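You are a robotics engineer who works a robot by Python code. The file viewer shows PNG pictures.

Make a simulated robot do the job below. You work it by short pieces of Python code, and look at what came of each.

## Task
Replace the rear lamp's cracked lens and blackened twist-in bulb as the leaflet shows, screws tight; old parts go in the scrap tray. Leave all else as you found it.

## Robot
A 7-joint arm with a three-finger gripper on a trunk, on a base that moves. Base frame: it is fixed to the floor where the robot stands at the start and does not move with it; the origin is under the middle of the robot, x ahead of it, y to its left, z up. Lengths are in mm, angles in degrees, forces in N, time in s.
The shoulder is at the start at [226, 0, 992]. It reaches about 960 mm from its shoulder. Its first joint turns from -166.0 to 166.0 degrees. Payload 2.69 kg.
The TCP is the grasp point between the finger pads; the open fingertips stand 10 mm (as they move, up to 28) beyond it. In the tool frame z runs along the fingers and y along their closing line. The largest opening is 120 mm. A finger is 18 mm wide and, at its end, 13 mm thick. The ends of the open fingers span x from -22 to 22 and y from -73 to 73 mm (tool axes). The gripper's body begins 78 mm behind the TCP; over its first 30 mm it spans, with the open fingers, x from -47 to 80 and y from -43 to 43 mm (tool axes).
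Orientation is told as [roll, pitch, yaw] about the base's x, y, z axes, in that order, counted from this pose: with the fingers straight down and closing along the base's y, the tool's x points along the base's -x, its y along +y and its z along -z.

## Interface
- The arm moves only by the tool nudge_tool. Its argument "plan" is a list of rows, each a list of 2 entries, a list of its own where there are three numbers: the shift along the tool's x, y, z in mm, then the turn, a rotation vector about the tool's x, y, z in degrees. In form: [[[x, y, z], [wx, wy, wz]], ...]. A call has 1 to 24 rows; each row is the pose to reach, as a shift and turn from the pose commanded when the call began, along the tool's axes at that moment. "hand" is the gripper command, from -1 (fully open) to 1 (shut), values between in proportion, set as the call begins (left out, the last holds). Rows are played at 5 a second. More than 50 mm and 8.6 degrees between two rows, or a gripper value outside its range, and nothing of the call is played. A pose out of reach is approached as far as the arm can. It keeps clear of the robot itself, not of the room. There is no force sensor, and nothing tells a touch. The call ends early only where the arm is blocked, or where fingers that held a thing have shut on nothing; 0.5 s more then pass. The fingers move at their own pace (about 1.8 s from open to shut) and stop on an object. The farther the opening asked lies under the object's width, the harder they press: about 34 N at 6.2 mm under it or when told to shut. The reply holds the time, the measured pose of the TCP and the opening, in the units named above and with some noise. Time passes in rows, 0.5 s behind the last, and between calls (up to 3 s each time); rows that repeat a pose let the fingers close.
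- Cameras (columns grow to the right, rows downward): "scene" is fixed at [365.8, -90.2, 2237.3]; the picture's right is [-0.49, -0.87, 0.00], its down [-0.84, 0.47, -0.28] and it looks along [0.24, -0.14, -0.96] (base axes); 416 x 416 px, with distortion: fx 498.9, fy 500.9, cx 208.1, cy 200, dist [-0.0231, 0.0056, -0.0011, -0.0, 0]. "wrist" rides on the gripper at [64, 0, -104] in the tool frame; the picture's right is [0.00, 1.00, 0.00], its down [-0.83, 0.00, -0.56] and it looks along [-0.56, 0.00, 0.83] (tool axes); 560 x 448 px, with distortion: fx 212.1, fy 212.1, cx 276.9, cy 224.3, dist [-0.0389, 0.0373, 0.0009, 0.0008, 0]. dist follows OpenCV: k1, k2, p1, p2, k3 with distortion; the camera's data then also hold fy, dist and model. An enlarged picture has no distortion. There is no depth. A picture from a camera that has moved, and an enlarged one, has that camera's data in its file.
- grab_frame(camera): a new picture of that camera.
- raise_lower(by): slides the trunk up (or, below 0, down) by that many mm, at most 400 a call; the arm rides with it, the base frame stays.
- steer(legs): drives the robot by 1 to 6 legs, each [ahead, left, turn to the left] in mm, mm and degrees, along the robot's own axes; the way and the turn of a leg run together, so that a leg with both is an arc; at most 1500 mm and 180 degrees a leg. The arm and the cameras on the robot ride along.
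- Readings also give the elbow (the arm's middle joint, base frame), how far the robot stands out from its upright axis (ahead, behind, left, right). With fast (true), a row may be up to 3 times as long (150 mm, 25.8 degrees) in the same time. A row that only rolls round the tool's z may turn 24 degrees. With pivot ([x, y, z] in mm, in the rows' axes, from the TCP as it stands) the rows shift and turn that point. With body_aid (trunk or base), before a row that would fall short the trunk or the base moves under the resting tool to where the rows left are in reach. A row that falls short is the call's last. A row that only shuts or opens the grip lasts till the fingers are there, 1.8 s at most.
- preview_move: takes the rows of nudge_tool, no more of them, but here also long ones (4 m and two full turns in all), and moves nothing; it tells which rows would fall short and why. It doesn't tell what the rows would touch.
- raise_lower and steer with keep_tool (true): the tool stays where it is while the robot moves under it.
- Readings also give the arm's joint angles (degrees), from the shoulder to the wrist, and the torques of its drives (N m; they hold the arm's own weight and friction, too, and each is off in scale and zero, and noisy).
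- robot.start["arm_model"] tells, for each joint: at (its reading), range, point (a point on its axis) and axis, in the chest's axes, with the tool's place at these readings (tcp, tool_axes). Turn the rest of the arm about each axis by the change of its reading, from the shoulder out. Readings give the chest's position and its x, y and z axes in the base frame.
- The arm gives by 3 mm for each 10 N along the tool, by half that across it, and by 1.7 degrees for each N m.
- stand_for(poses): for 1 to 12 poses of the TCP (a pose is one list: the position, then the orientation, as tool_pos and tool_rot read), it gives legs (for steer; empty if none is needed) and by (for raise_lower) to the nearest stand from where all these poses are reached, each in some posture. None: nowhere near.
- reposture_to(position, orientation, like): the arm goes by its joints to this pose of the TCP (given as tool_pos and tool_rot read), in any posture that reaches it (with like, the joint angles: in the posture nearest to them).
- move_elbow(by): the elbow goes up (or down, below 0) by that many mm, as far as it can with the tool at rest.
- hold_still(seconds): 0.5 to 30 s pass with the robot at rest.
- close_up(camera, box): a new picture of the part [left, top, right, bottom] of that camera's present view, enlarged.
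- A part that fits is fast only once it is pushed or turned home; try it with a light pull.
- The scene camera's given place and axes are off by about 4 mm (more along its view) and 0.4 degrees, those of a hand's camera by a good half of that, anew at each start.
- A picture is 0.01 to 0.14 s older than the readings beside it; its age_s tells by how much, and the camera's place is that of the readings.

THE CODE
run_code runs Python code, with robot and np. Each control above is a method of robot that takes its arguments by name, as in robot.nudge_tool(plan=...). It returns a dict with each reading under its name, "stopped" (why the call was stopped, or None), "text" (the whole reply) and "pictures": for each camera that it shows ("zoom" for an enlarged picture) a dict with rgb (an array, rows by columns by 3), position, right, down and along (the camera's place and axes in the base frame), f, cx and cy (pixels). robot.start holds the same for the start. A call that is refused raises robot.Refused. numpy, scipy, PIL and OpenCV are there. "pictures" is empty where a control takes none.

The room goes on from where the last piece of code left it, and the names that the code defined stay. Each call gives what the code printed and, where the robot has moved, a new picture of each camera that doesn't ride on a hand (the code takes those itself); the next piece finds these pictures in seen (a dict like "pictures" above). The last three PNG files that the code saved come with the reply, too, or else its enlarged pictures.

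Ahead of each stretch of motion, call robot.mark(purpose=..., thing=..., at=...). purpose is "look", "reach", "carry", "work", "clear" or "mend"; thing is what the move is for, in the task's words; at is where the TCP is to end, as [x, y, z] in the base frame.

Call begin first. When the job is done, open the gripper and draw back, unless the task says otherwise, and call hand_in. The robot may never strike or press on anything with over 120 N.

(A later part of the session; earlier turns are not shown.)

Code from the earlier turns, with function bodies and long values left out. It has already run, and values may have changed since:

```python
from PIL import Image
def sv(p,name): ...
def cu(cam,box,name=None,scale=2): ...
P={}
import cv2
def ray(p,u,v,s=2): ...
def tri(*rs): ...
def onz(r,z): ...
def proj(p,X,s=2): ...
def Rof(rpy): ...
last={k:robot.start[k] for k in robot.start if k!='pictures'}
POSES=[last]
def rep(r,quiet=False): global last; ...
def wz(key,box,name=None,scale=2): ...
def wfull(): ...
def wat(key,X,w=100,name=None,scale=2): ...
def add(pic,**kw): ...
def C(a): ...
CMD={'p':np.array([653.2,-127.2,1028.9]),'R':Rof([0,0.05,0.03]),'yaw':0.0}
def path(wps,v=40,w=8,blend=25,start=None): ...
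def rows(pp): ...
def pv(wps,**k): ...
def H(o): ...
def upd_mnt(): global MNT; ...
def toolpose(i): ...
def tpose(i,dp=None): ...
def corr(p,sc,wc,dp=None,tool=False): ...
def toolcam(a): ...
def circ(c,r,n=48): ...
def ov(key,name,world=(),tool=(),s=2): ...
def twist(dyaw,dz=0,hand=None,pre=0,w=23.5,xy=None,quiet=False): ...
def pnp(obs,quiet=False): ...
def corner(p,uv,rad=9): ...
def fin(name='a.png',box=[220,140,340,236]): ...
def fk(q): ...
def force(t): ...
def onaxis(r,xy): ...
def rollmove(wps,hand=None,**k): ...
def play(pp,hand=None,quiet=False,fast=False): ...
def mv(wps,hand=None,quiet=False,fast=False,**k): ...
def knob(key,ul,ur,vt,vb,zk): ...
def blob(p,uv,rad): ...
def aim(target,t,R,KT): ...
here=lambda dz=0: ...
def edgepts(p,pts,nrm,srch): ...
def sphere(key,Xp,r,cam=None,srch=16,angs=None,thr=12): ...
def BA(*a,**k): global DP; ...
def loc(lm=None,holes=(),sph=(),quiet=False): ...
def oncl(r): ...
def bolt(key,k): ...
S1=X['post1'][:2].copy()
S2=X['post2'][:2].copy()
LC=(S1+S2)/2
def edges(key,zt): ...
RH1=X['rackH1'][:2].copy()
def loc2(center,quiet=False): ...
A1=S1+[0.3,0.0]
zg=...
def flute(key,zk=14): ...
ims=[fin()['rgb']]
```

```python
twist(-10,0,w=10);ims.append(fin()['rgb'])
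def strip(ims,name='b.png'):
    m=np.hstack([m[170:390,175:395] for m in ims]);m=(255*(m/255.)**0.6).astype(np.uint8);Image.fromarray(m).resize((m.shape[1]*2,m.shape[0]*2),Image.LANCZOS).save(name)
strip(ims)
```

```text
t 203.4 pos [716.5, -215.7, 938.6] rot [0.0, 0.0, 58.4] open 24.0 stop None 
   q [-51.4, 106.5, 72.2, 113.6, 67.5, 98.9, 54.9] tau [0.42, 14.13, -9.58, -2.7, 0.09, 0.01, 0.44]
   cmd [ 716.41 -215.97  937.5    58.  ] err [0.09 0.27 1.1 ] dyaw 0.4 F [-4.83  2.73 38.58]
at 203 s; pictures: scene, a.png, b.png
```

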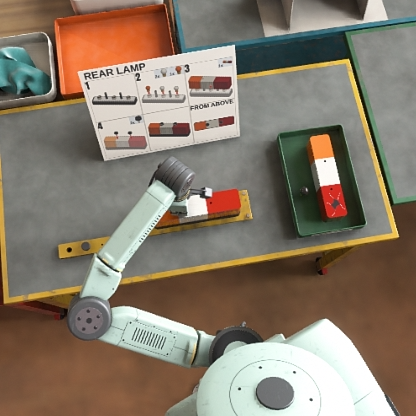

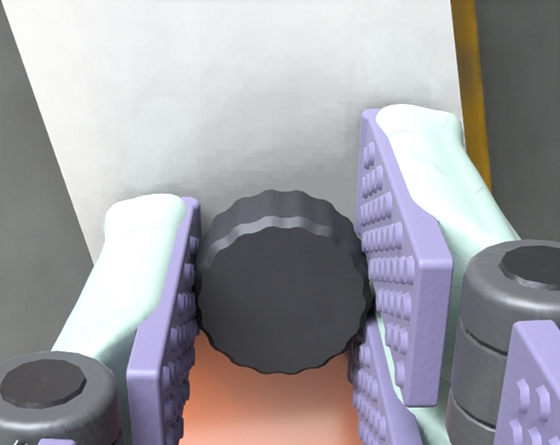

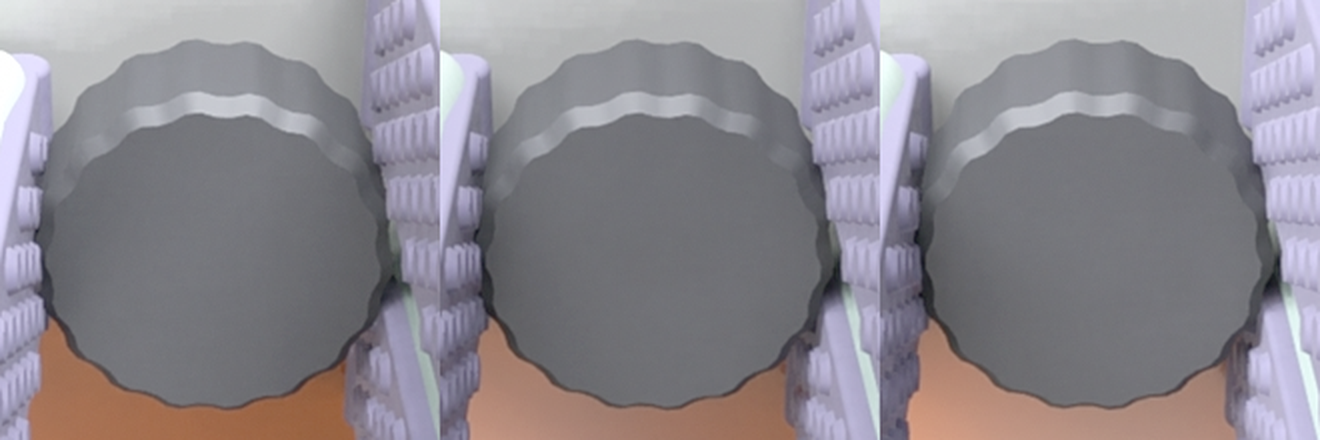

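```python
twist(-10,0,w=10);ims.append(fin()['rgb'])
strip(ims[-3:])
```

```text
t 204.2 pos [716.6, -215.7, 938.6] rot [0.0, 0.1, 48.7] open 24.0 stop None 
   q [-50.9, 105.1, 71.4, 113.6, 68.3, 100.2, 64.0] tau [0.57, 14.27, -9.71, -2.14, -0.02, 0.14, 0.46]
   cmd [ 716.41 -215.97  937.5    48.  ] err [0.19 0.27 1.1 ] dyaw 0.7 F [-5.84  2.53 38.92]
at 204 s; pictures: scene, a.png, b.png
```

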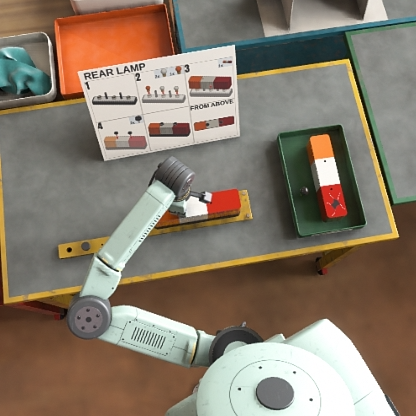

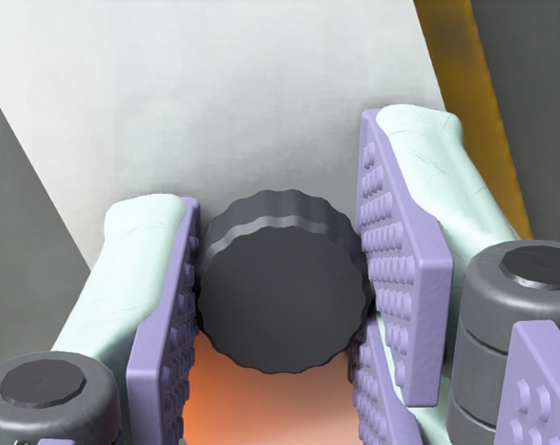

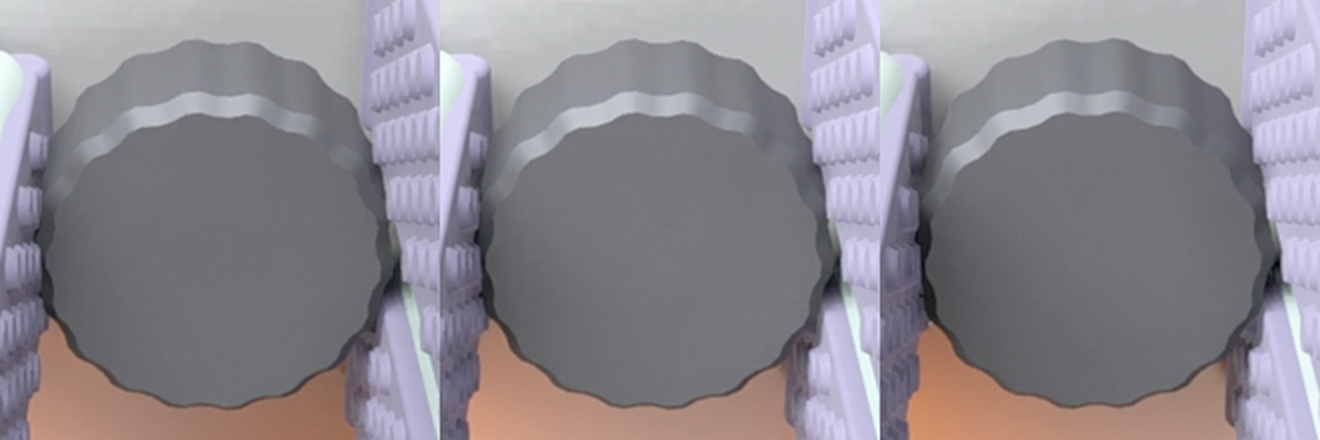

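```python
twist(-9,0,w=10,hand=1);ims.append(fin()['rgb'])
strip(ims[-3:])
```

```text
t 204.9 pos [716.3, -215.8, 938.6] rot [-0.2, 0.0, 39.3] open 24.0 stop None 
   q [-50.6, 103.8, 70.5, 113.8, 69.2, 101.4, 72.9] tau [-0.39, 14.3, -9.36, -1.57, -0.35, 0.85, 0.45]
   cmd [ 716.41 -215.97  937.5    39.  ] err [-0.11  0.17  1.1 ] dyaw 0.3 F [-8.17  4.99 38.97]
at 205 s; pictures: scene, a.png, b.png
```

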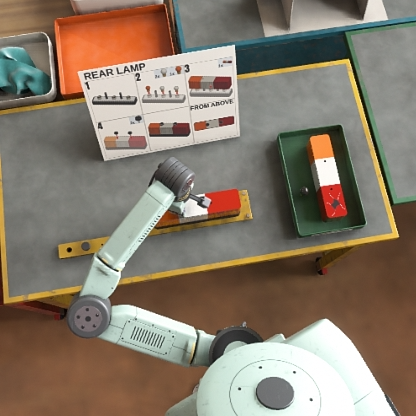

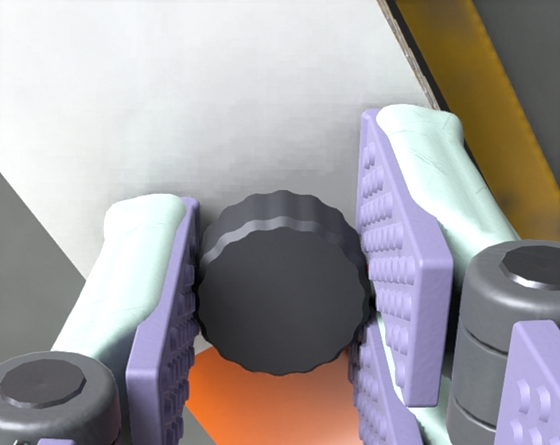

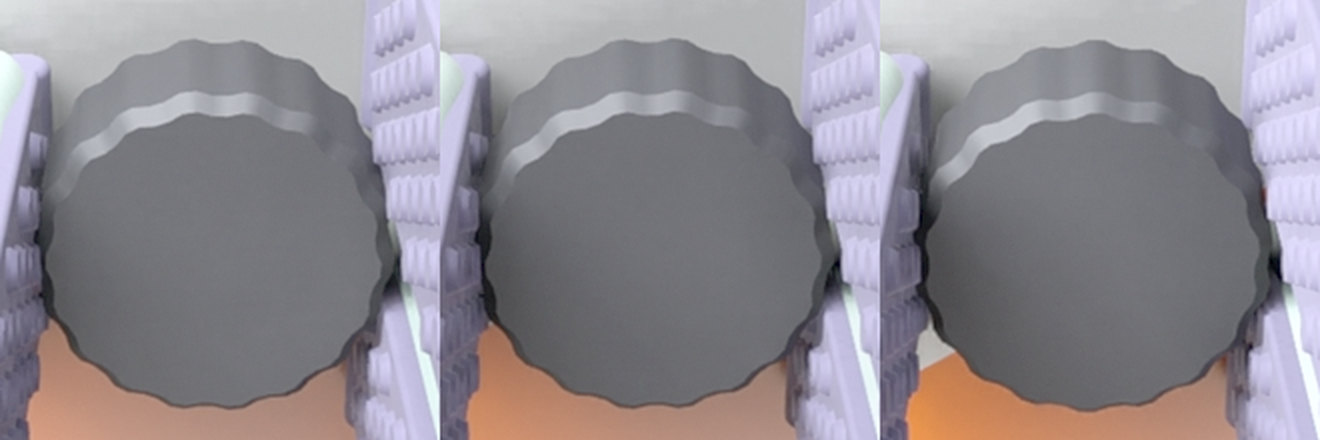

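```python
robot.mark(purpose='clear',thing="the first screw",at=[*S1,970])
play([here()],hand=H(42),quiet=True)
robot.mark(purpose='reach',thing="the second screw",at=[*RH1,863])
g=RH1+[-0.3,-0.4]
pp=path([[*CMD['p'][:2],975,CMD['yaw']+10],[742,-60,962,170],[*g,920,240],[*g,888,250.7]],v=36,w=14,blend=15)
pp=np.vstack([pp,[[*g,z,250.7] for z in (877,868,863.0)]]);print(len(pp))
play(pp,fast=True)
wz('w29_k',[220,140,340,236],'a.png');P['s_n5']=cu('scene',[150,160,250,260],'b.png')
c=C('s_n5');q=blob(P['s_n5'],proj(c,[*S2,906.5]),9);print(q,onz(ray(c,*q),906.5)[:2]-S2,edges('s_n5',906.5),tpose(len(POSES)-1)[0])
```

```text
20
t 210.2 pos [761.8, 66.6, 862.5] rot [0.0, 0.1, -109.5] open 41.5 stop None 
   q [-77.0, 107.3, 88.7, 100.2, 72.9, 88.1, -93.7] tau [-0.6, 17.6, -10.42, -1.95, -0.09, 0.04, 0.12]
   cmd [762.33  66.6  863.   250.7 ] err [-0.53  0.   -0.5 ] dyaw -0.2 F [-8.09  0.81 41.28]
[504.95 355.77] [0.07 0.4 ] {'near+': 29.17, 'near-': 29.0, 'far-': 29.18, 'end': None} [762.11  66.01 862.32]
at 210 s; pictures: scene, a.png, b.png
```

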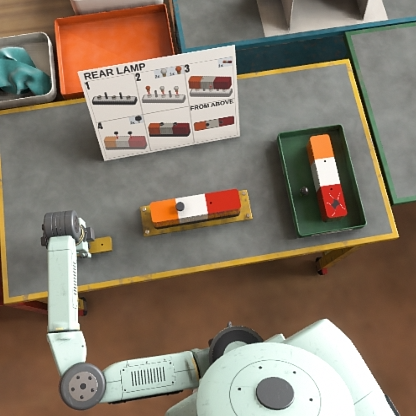

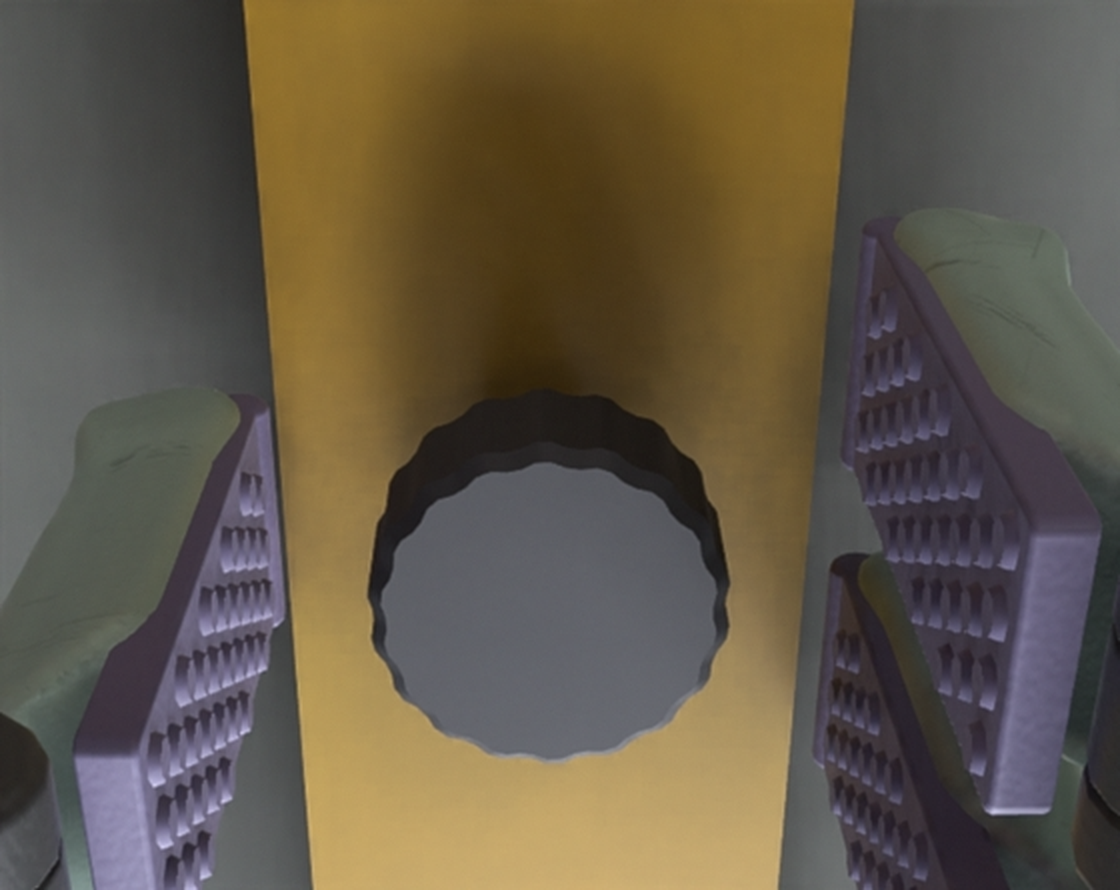

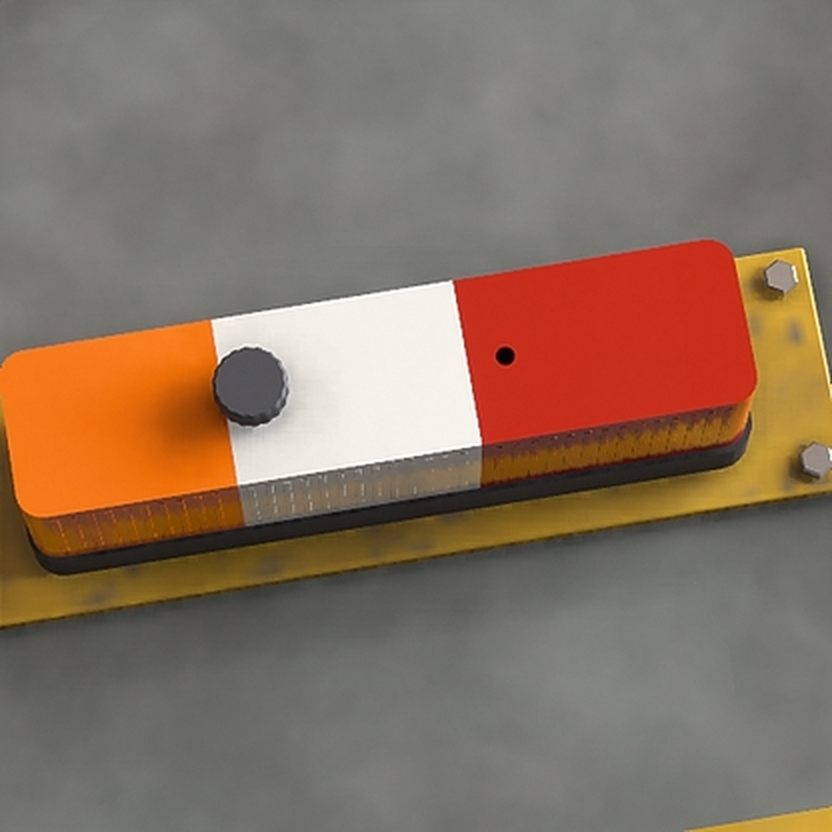

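```python
k,_,_=knob('w29_k',382,717,462,758,13.5);print(k)
a=CMD['p'][:2]+(CMD['R']@[k[0]+0.3,k[1]-0.6,0])[:2]
robot.mark(purpose='carry',thing="the second screw, into the new lens",at=[*S2,941.5])
pp1=np.array([[*a,863+z,250.7] for z in (0,0,0,3,8,16)])
g=S2+[0.0,0.3]
pp2=path([[*a,930,251],[738,-70,988,260],[*g,990,269],[*g,972,270]],start=pp1[-1],v=42,blend=18)
pp=np.vstack([pp1,pp2,[[*g,z,270] for z in (964,957,952,950.5)]]);print(len(pp))
play(pp,hand=H(15))
t,R=loc2(S2);wz('w30_k',[220,140,340,236],'a.png');
```

```text
[-1.02 -0.47 13.5 ]
22
t 215.0 pos [686.5, -296.9, 950.3] rot [0.0, 0.0, -90.1] open 24.0 stop None 
   q [-42.2, 113.7, 74.0, 113.8, 61.9, 93.9, -166.0] tau [0.1, 13.3, -9.08, -3.33, 0.05, -0.03, 0.07]
   cmd [ 687.69 -296.66  950.5   270.  ] err [-1.19 -0.24 -0.2 ] dyaw -0.1 F [-5.22  4.59 37.68]
edge pose [ 687.05 -296.99  950.11] [ -0.03   0.08 -90.09] minus cmd [-0.64 -0.33 -0.39] {'OWtopFRWtopF': 24, 'OWtopNOWtopF': 0, 'RWtopNRWtopF': 19} rms 0.023
at 215 s; pictures: scene, a.png
```

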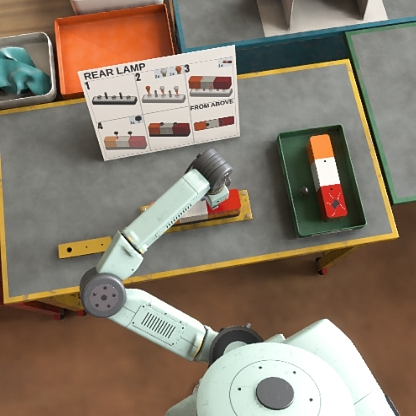

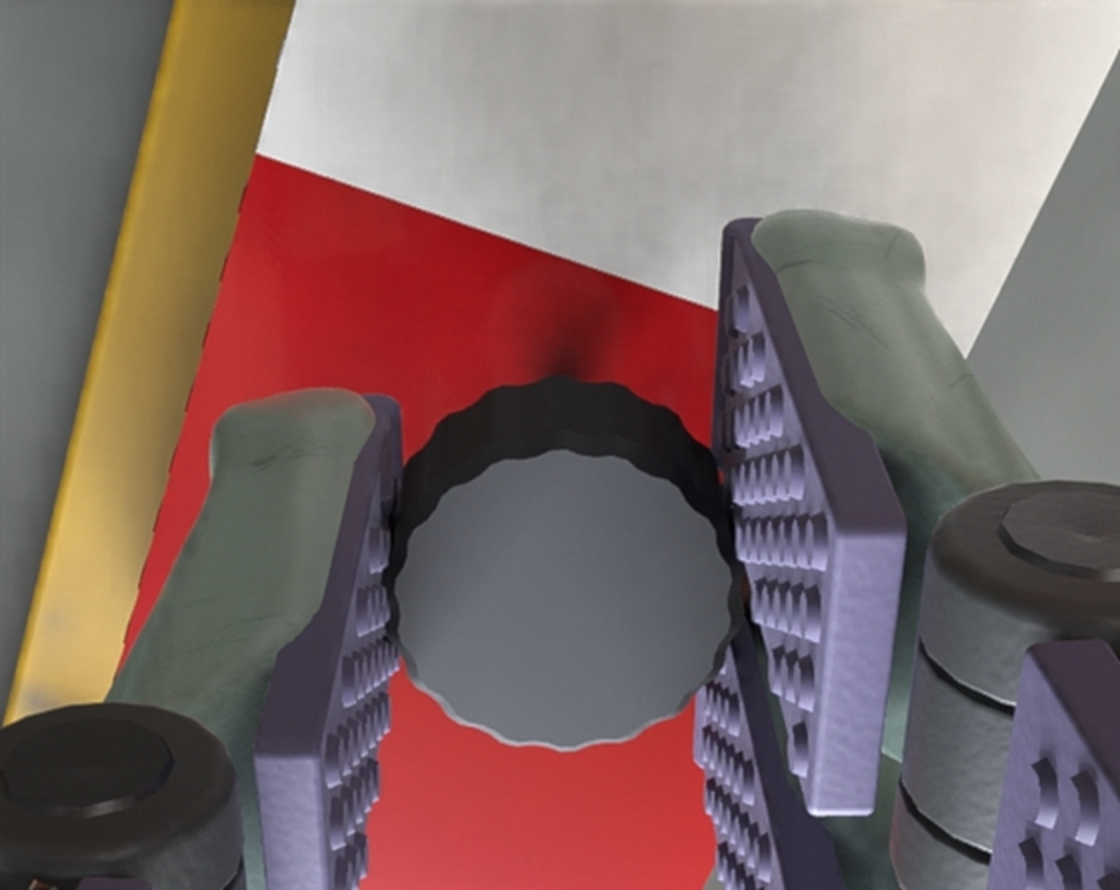

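```python
k,_,_=knob('w30_k',398,732,449,746,13.5);KT=np.array([k[0]+0.1,0.7,39]);G2=S2+[0.03,0.25]
e=G2-(t+R@KT)[:2];print(k,e)
if np.linalg.norm(e)<0.7:
    xy=CMD['p'][:2]+0.7*e
    play([[*xy,z,270] for z in (948,945,942,939.5)])
    t,R=loc2(S2);e=G2-(t+R@KT)[:2];print(e,'head top',t[2]-13.5)
    if t[2]-13.5<928.4:
        robot.mark(purpose='work',thing="the second screw",at=[*S2,938])
        A2=S2+[0.2,0.0];twist(-338,-1.2,xy=A2);t,R=loc2(S2);print('head top',t[2]-13.5)
fin();
```

```text
[-0.04  0.6  13.5 ] [-0.01  0.16]
t 216.0 pos [686.8, -297.3, 940.0] rot [0.1, -0.2, -90.1] open 24.0 stop None 
   q [-42.3, 113.1, 75.0, 114.8, 62.8, 92.8, -166.3] tau [-1.26, 13.07, -9.3, -2.62, -0.08, 0.44, 0.08]
   cmd [ 687.68 -296.54  939.5   270.  ] err [-0.88 -0.76  0.5 ] dyaw -0.1 F [-6.91  8.01 38.93]
edge pose [ 686.74 -297.14  940.48] [  0.1   -0.12 -90.12] minus cmd [-0.94 -0.6   0.98] {'OWtopFRWtopF': 25, 'OWtopNOWtopF': 0, 'RWtopNRWtopF': 16} rms 0.018
[0.21 0.45] head top 926.98073403661
t 219.8 pos [686.9, -295.8, 938.4] rot [0.1, -0.3, -68.5] open 24.0 stop None 
   q [-38.5, 101.8, 68.6, 115.0, 69.9, 103.4, 167.3] tau [-2.02, 14.37, -9.01, -1.61, -0.11, 1.31, 0.11]
   cmd [ 687.89 -296.96  938.3   -68.  ] err [-0.99  1.16  0.1 ] dyaw -0.5 F [-6.19  9.88 39.15]
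edge pose [ 687.31 -297.53  938.9 ] [  0.13  -0.26 -68.45] minus cmd [-0.58 -0.57  0.6 ] {'OWtopFRWtopF': 30, 'OWtopNOWtopF': 0, 'RWtopNRWtopF': 13} rms 0.016
head top 925.3979705266571
at 220 s; pictures: scene, a.png
```

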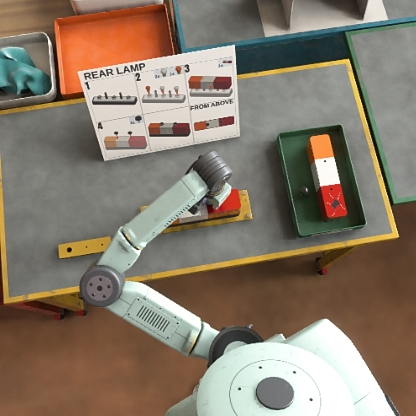

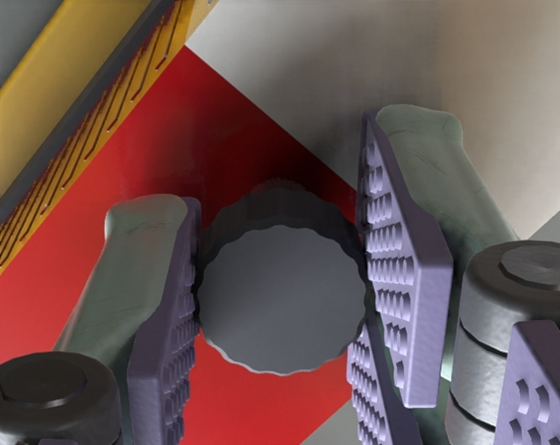

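```python
zg=940.6;A2=S2+[0.3,0.15]
for n in range(3):
    twist(270-CMD['yaw'],zg-CMD['p'][2],hand=H(37),pre=1,quiet=True)
    twist(-338,-1.6,hand=H(15),pre=1,xy=A2)
    t,R=loc2(S2);zg-=0.94;fin('abc'[n]+'.png')
    if last['joint torques'][6]>0.3: break
```

```text
t 228.7 pos [686.5, -296.6, 939.9] rot [0.1, 0.1, -68.4] open 24.2 stop None 
   q [-38.4, 102.2, 68.9, 114.7, 69.6, 103.5, 167.3] tau [-0.17, 13.96, -8.3, -2.05, 0.11, 0.26, 0.09]
   cmd [ 687.99 -296.81  939.    -68.  ] err [-1.49  0.21  0.9 ] dyaw -0.4 F [-3.73  4.66 36.11]
edge pose [ 686.89 -296.73  940.18] [  0.07   0.15 -68.33] minus cmd [-1.1   0.08  1.18] {'OWtopFRWtopF': 31, 'OWtopNOWtopF': 0, 'RWtopNRWtopF': 13} rms 0.013
t 237.6 pos [687.0, -295.7, 939.4] rot [-0.1, 0.0, -68.4] open 24.2 stop None 
   q [-39.0, 103.1, 69.6, 114.9, 69.0, 102.3, 167.9] tau [-0.35, 14.39, -10.0, -2.77, 0.86, -0.49, 0.13]
   cmd [ 687.99 -296.81  938.06  -68.  ] err [-0.99  1.11  1.34] dyaw -0.4 F [-1.56  3.53 39.65]
edge pose [ 686.54 -295.97  939.11] [ -0.06   0.09 -68.43] minus cmd [-1.45  0.84  1.05] {'OWtopFRWtopF': 30, 'OWtopNOWtopF': 0, 'RWtopNRWtopF': 12} rms 0.055
t 246.1 pos [686.7, -296.4, 938.1] rot [0.0, 0.1, -68.1] open 24.5 stop None 
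   q [-37.8, 100.3, 67.9, 114.9, 70.8, 105.2, 166.4] tau [0.18, 14.18, -8.74, -2.02, 0.07, 0.27, 0.09]
   cmd [ 687.99 -296.81  937.12  -68.  ] err [-1.29  0.41  0.98] dyaw -0.1 F [-3.62  3.8  37.25]
edge pose [ 686.84 -296.33  937.93] [  0.05   0.16 -68.13] minus cmd [-1.15  0.48  0.81] {'OWtopFRWtopF': 29, 'OWtopNOWtopF': 0, 'RWtopNRWtopF': 12} rms 0.008
at 246 s; pictures: scene, a.png, b.png, c.png
```

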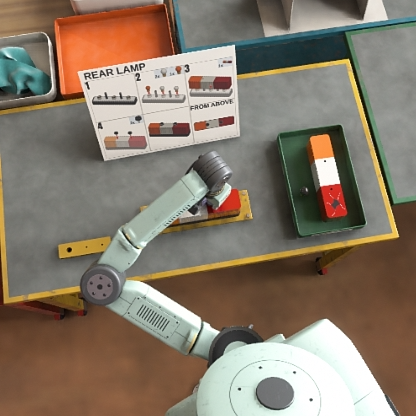

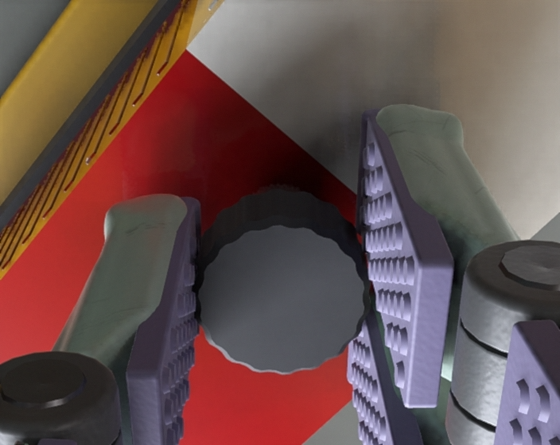

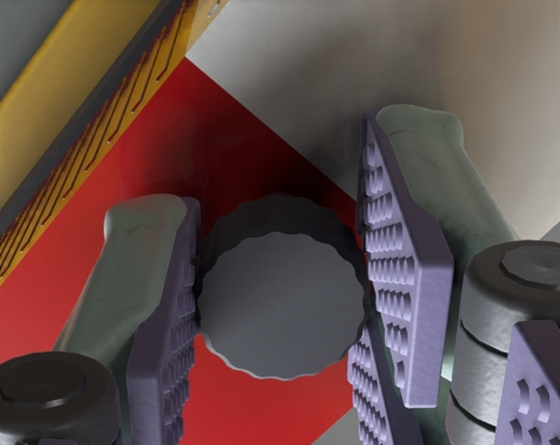

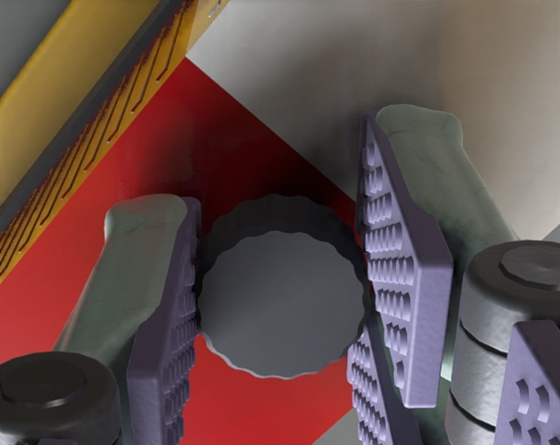

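```python
twist(135-CMD['yaw'],938.0-CMD['p'][2],hand=H(37),pre=1,quiet=True);ims=[fin()['rgb']]
twist(-135,-0.5,hand=1,pre=1,w=20);ims.append(fin()['rgb'])
twist(-10,0,w=10);ims.append(fin()['rgb']);strip(ims)
```

```text
t 252.2 pos [688.0, -296.9, 938.3] rot [-0.1, -0.2, 0.2] open 23.9 stop None 
   q [-39.7, 105.0, 70.8, 115.0, 68.2, 100.1, 99.8] tau [-1.35, 14.13, -9.46, -1.84, -0.12, 1.13, 0.47]
   cmd [ 687.99 -296.81  937.5     0.  ] err [ 0.01 -0.09  0.8 ] dyaw 0.2 F [-6.84  8.76 39.81]
t 253.0 pos [687.7, -296.9, 938.3] rot [-0.2, -0.2, -9.6] open 23.9 stop None 
   q [-39.2, 103.5, 70.0, 115.0, 69.0, 101.5, 109.2] tau [-0.99, 14.16, -9.47, -2.47, 0.57, 0.64, 0.5]
   cmd [ 687.99 -296.81  937.5   -10.  ] err [-0.29 -0.09  0.8 ] dyaw 0.4 F [-3.5   6.64 39.09]
at 253 s; pictures: scene, a.png, b.png
```

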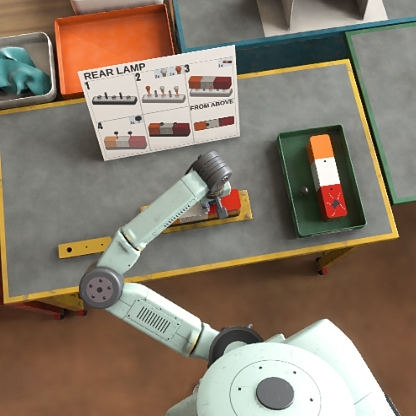

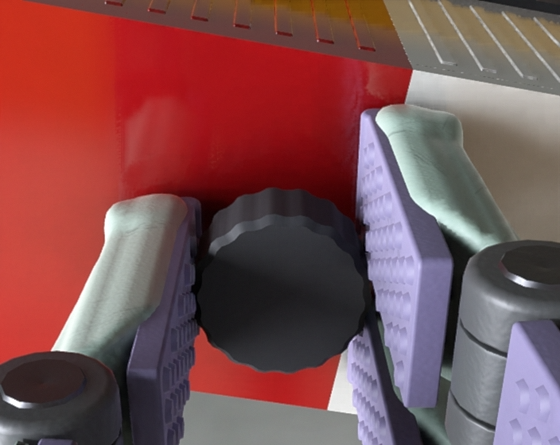

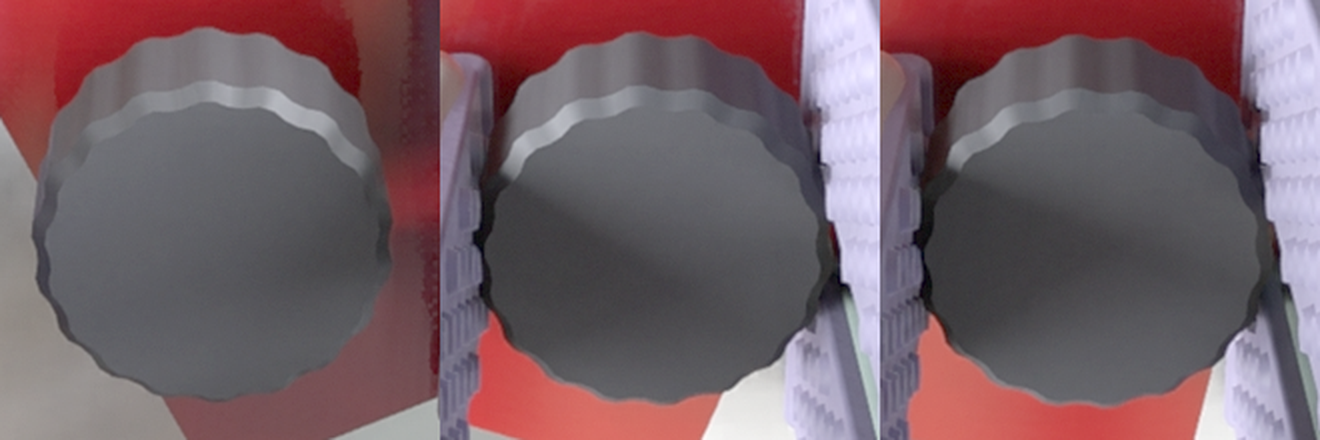

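```python
twist(-10,0,w=10);ims.append(fin()['rgb']);strip(ims[-3:],'c.png')
if last['joint torques'][6]>0.35:
    E=[610,-180,1030]
    robot.mark(purpose='clear',thing="the rear lamp",at=E)
    pp=path([[*CMD['p'][:2],985,CMD['yaw']],[*E,-20]],v=30,blend=20)
    play(np.vstack([[here()],pp]),hand=-1)
    wz('w31_a',[40,120,330,352],'a.png');P['s_fin']=cu('scene',[40,30,385,375],'b.png')
```

```text
t 254.0 pos [687.5, -296.9, 938.3] rot [-0.1, -0.1, -19.8] open 23.9 stop None 
   q [-39.9, 105.5, 71.3, 115.0, 67.8, 99.5, 120.2] tau [-1.07, 14.17, -9.39, -2.54, 0.64, 0.77, 0.38]
   cmd [ 687.99 -296.81  937.5   -20.  ] err [-0.49 -0.09  0.8 ] dyaw 0.2 F [-3.96  7.29 39.21]
t 257.4 pos [609.5, -180.5, 1030.9] rot [-0.3, -0.3, -20.1] open 120.0 stop None 
   q [-62.3, 108.8, 51.5, 122.3, 51.7, 108.7, 126.8] tau [0.34, 12.55, -6.87, -4.36, -0.09, 0.14, 0.1]
   cmd [ 610. -180. 1030.  -20.] err [-0.5 -0.5  0.9] dyaw -0.1 F [-6.51 -0.83 34.81]
at 257 s; pictures: scene, c.png, a.png, b.png
```

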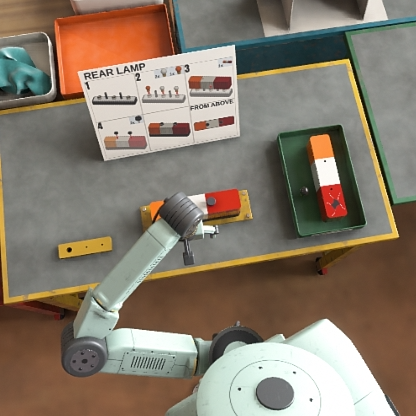

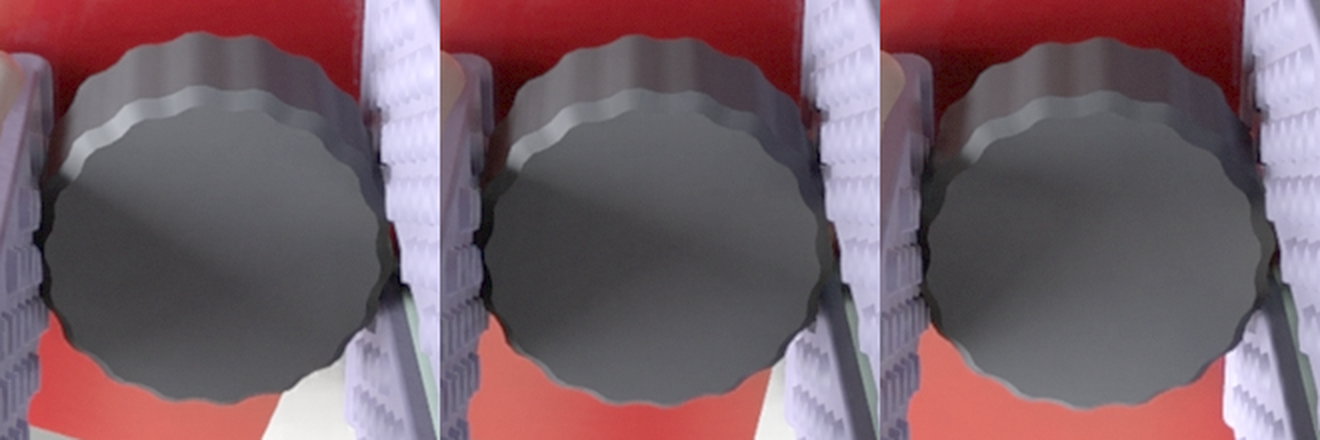

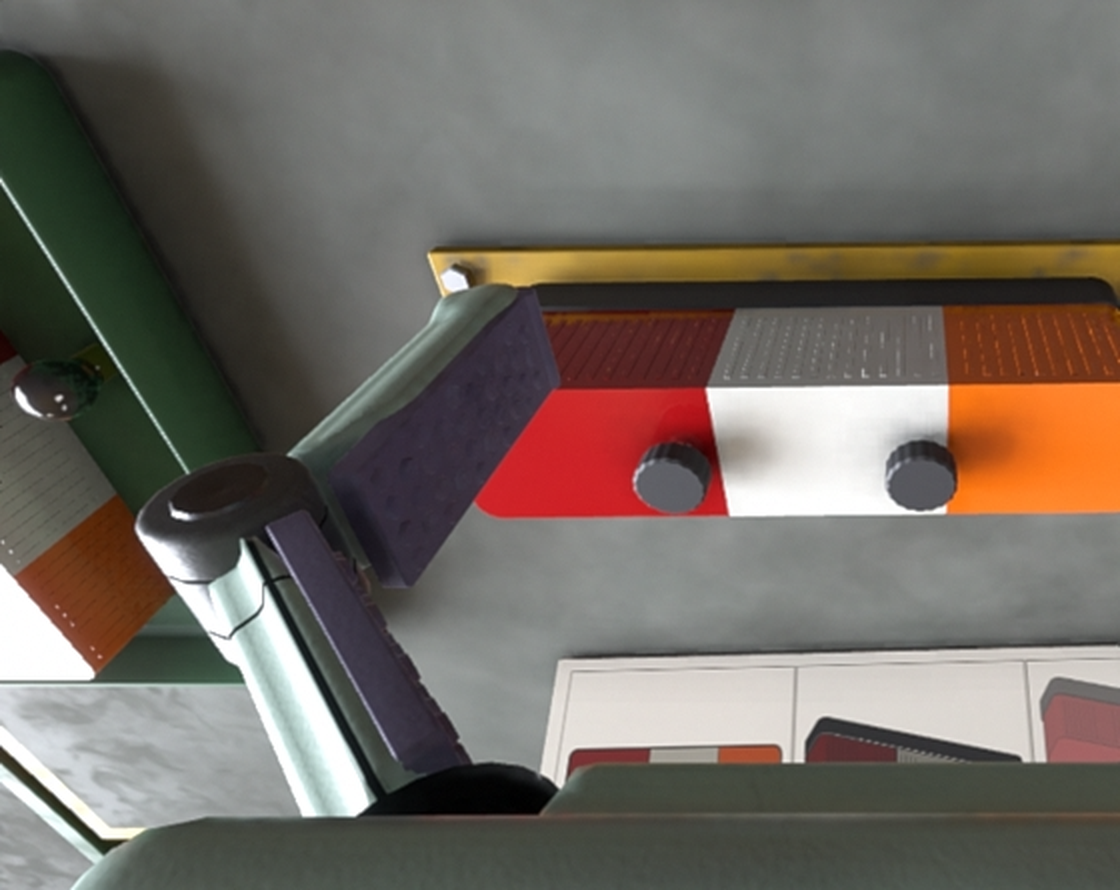

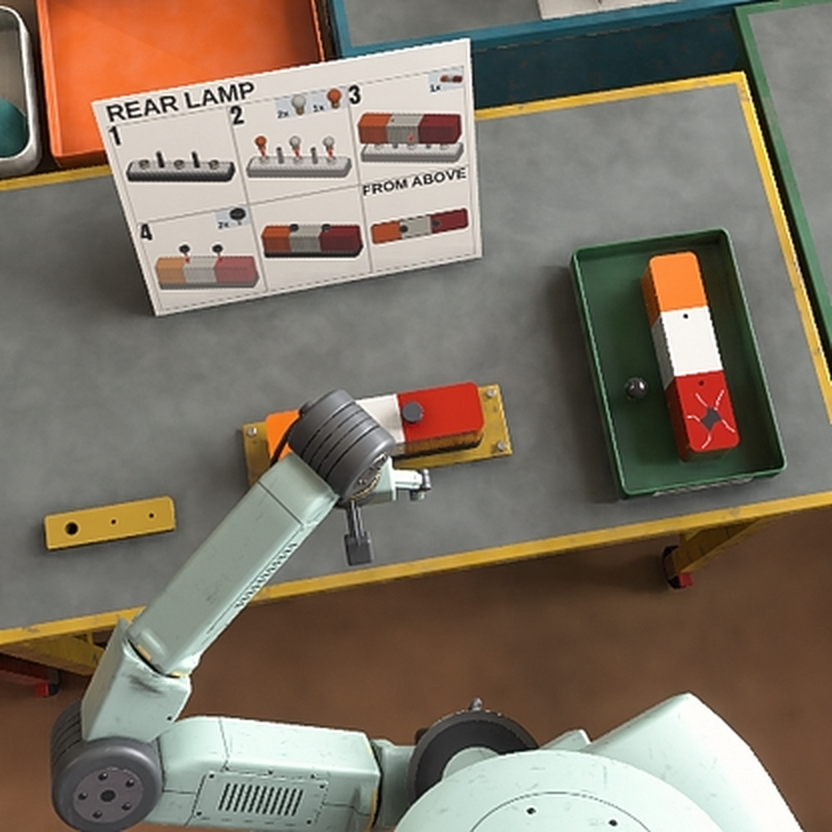

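```python
P['s_f2']=cu('scene',[190,170,260,240])
def dark(key,Xp):
    c=C(key);g=P[key]['rgb'].astype(float);q=(proj(c,Xp)+.5)/2-.5;yy,xx=np.mgrid[:g.shape[0],:g.shape[1]];r=16*c['f']/1370
    m=(np.hypot(xx-q[0],yy-q[1])<r)&(g.max(2)<125)&(g[...,0]-g[...,2]<35);return onz(ray(c,xx[m].mean(),yy[m].mean(),1),919)
print('screw2 then/now',dark('s_l2',[*S2,919]),dark('s_f2',[*S2,919]));print('screw1 then/now',dark('s_l1',[*S1,919]),dark('s_n5',[*S1,919]))
Image.fromarray(np.hstack([P['s_l2']['rgb'],P['s_f2']['rgb']])).save('b.png')
loc();wat('w31_b',[*LC,905],120);ov('w31_b','a.png',world=[circ([*S1,923.6],11.5),circ([*S2,923.6],11.5)])
```

```text
screw2 then/now [ 687.55 -296.53  919.  ] [ 687.57 -296.55  919.  ]
screw1 then/now [ 716.03 -215.58  919.  ] [ 716.26 -215.62  919.  ]
pnp pose [ 609.37 -180.13 1030.25] [ -0.2   -0.22 -20.14] minus cmd [-0.63 -0.13  0.25] res {'OWtopN': 0.8, 'RWtopN': 0.2, 'RWtopF': 0.2}
at 257 s; pictures: b.png, a.png
```

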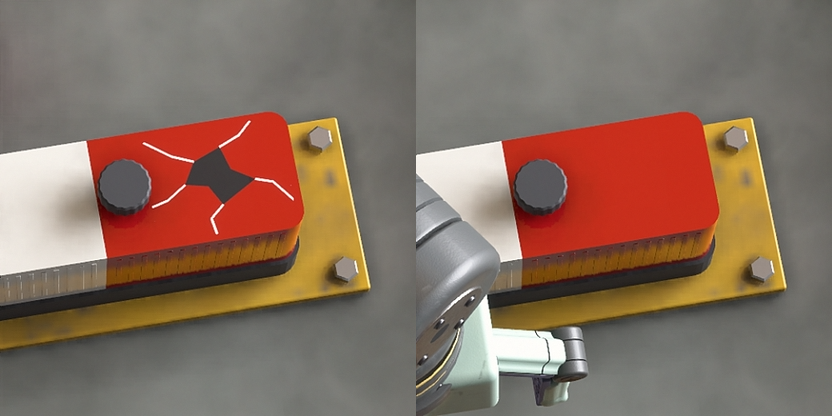

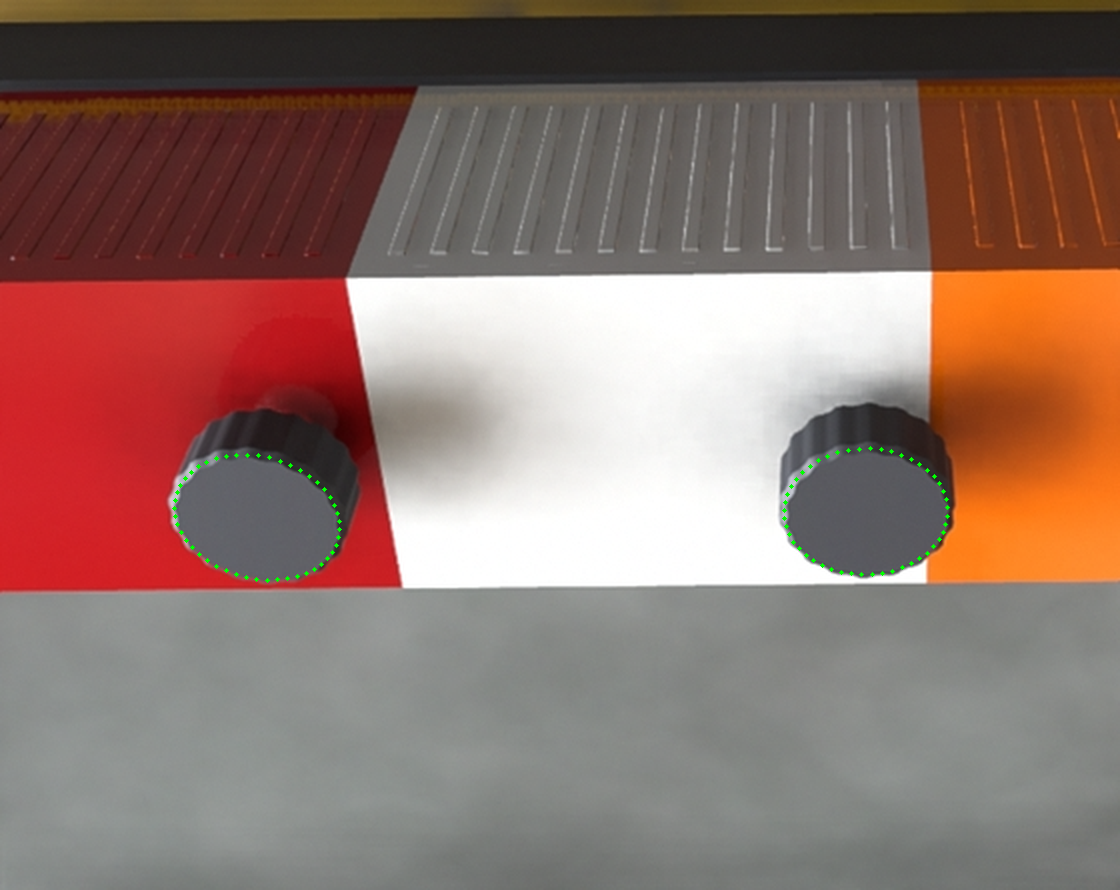

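Request:
hand_in()

```text
Handed in.
```

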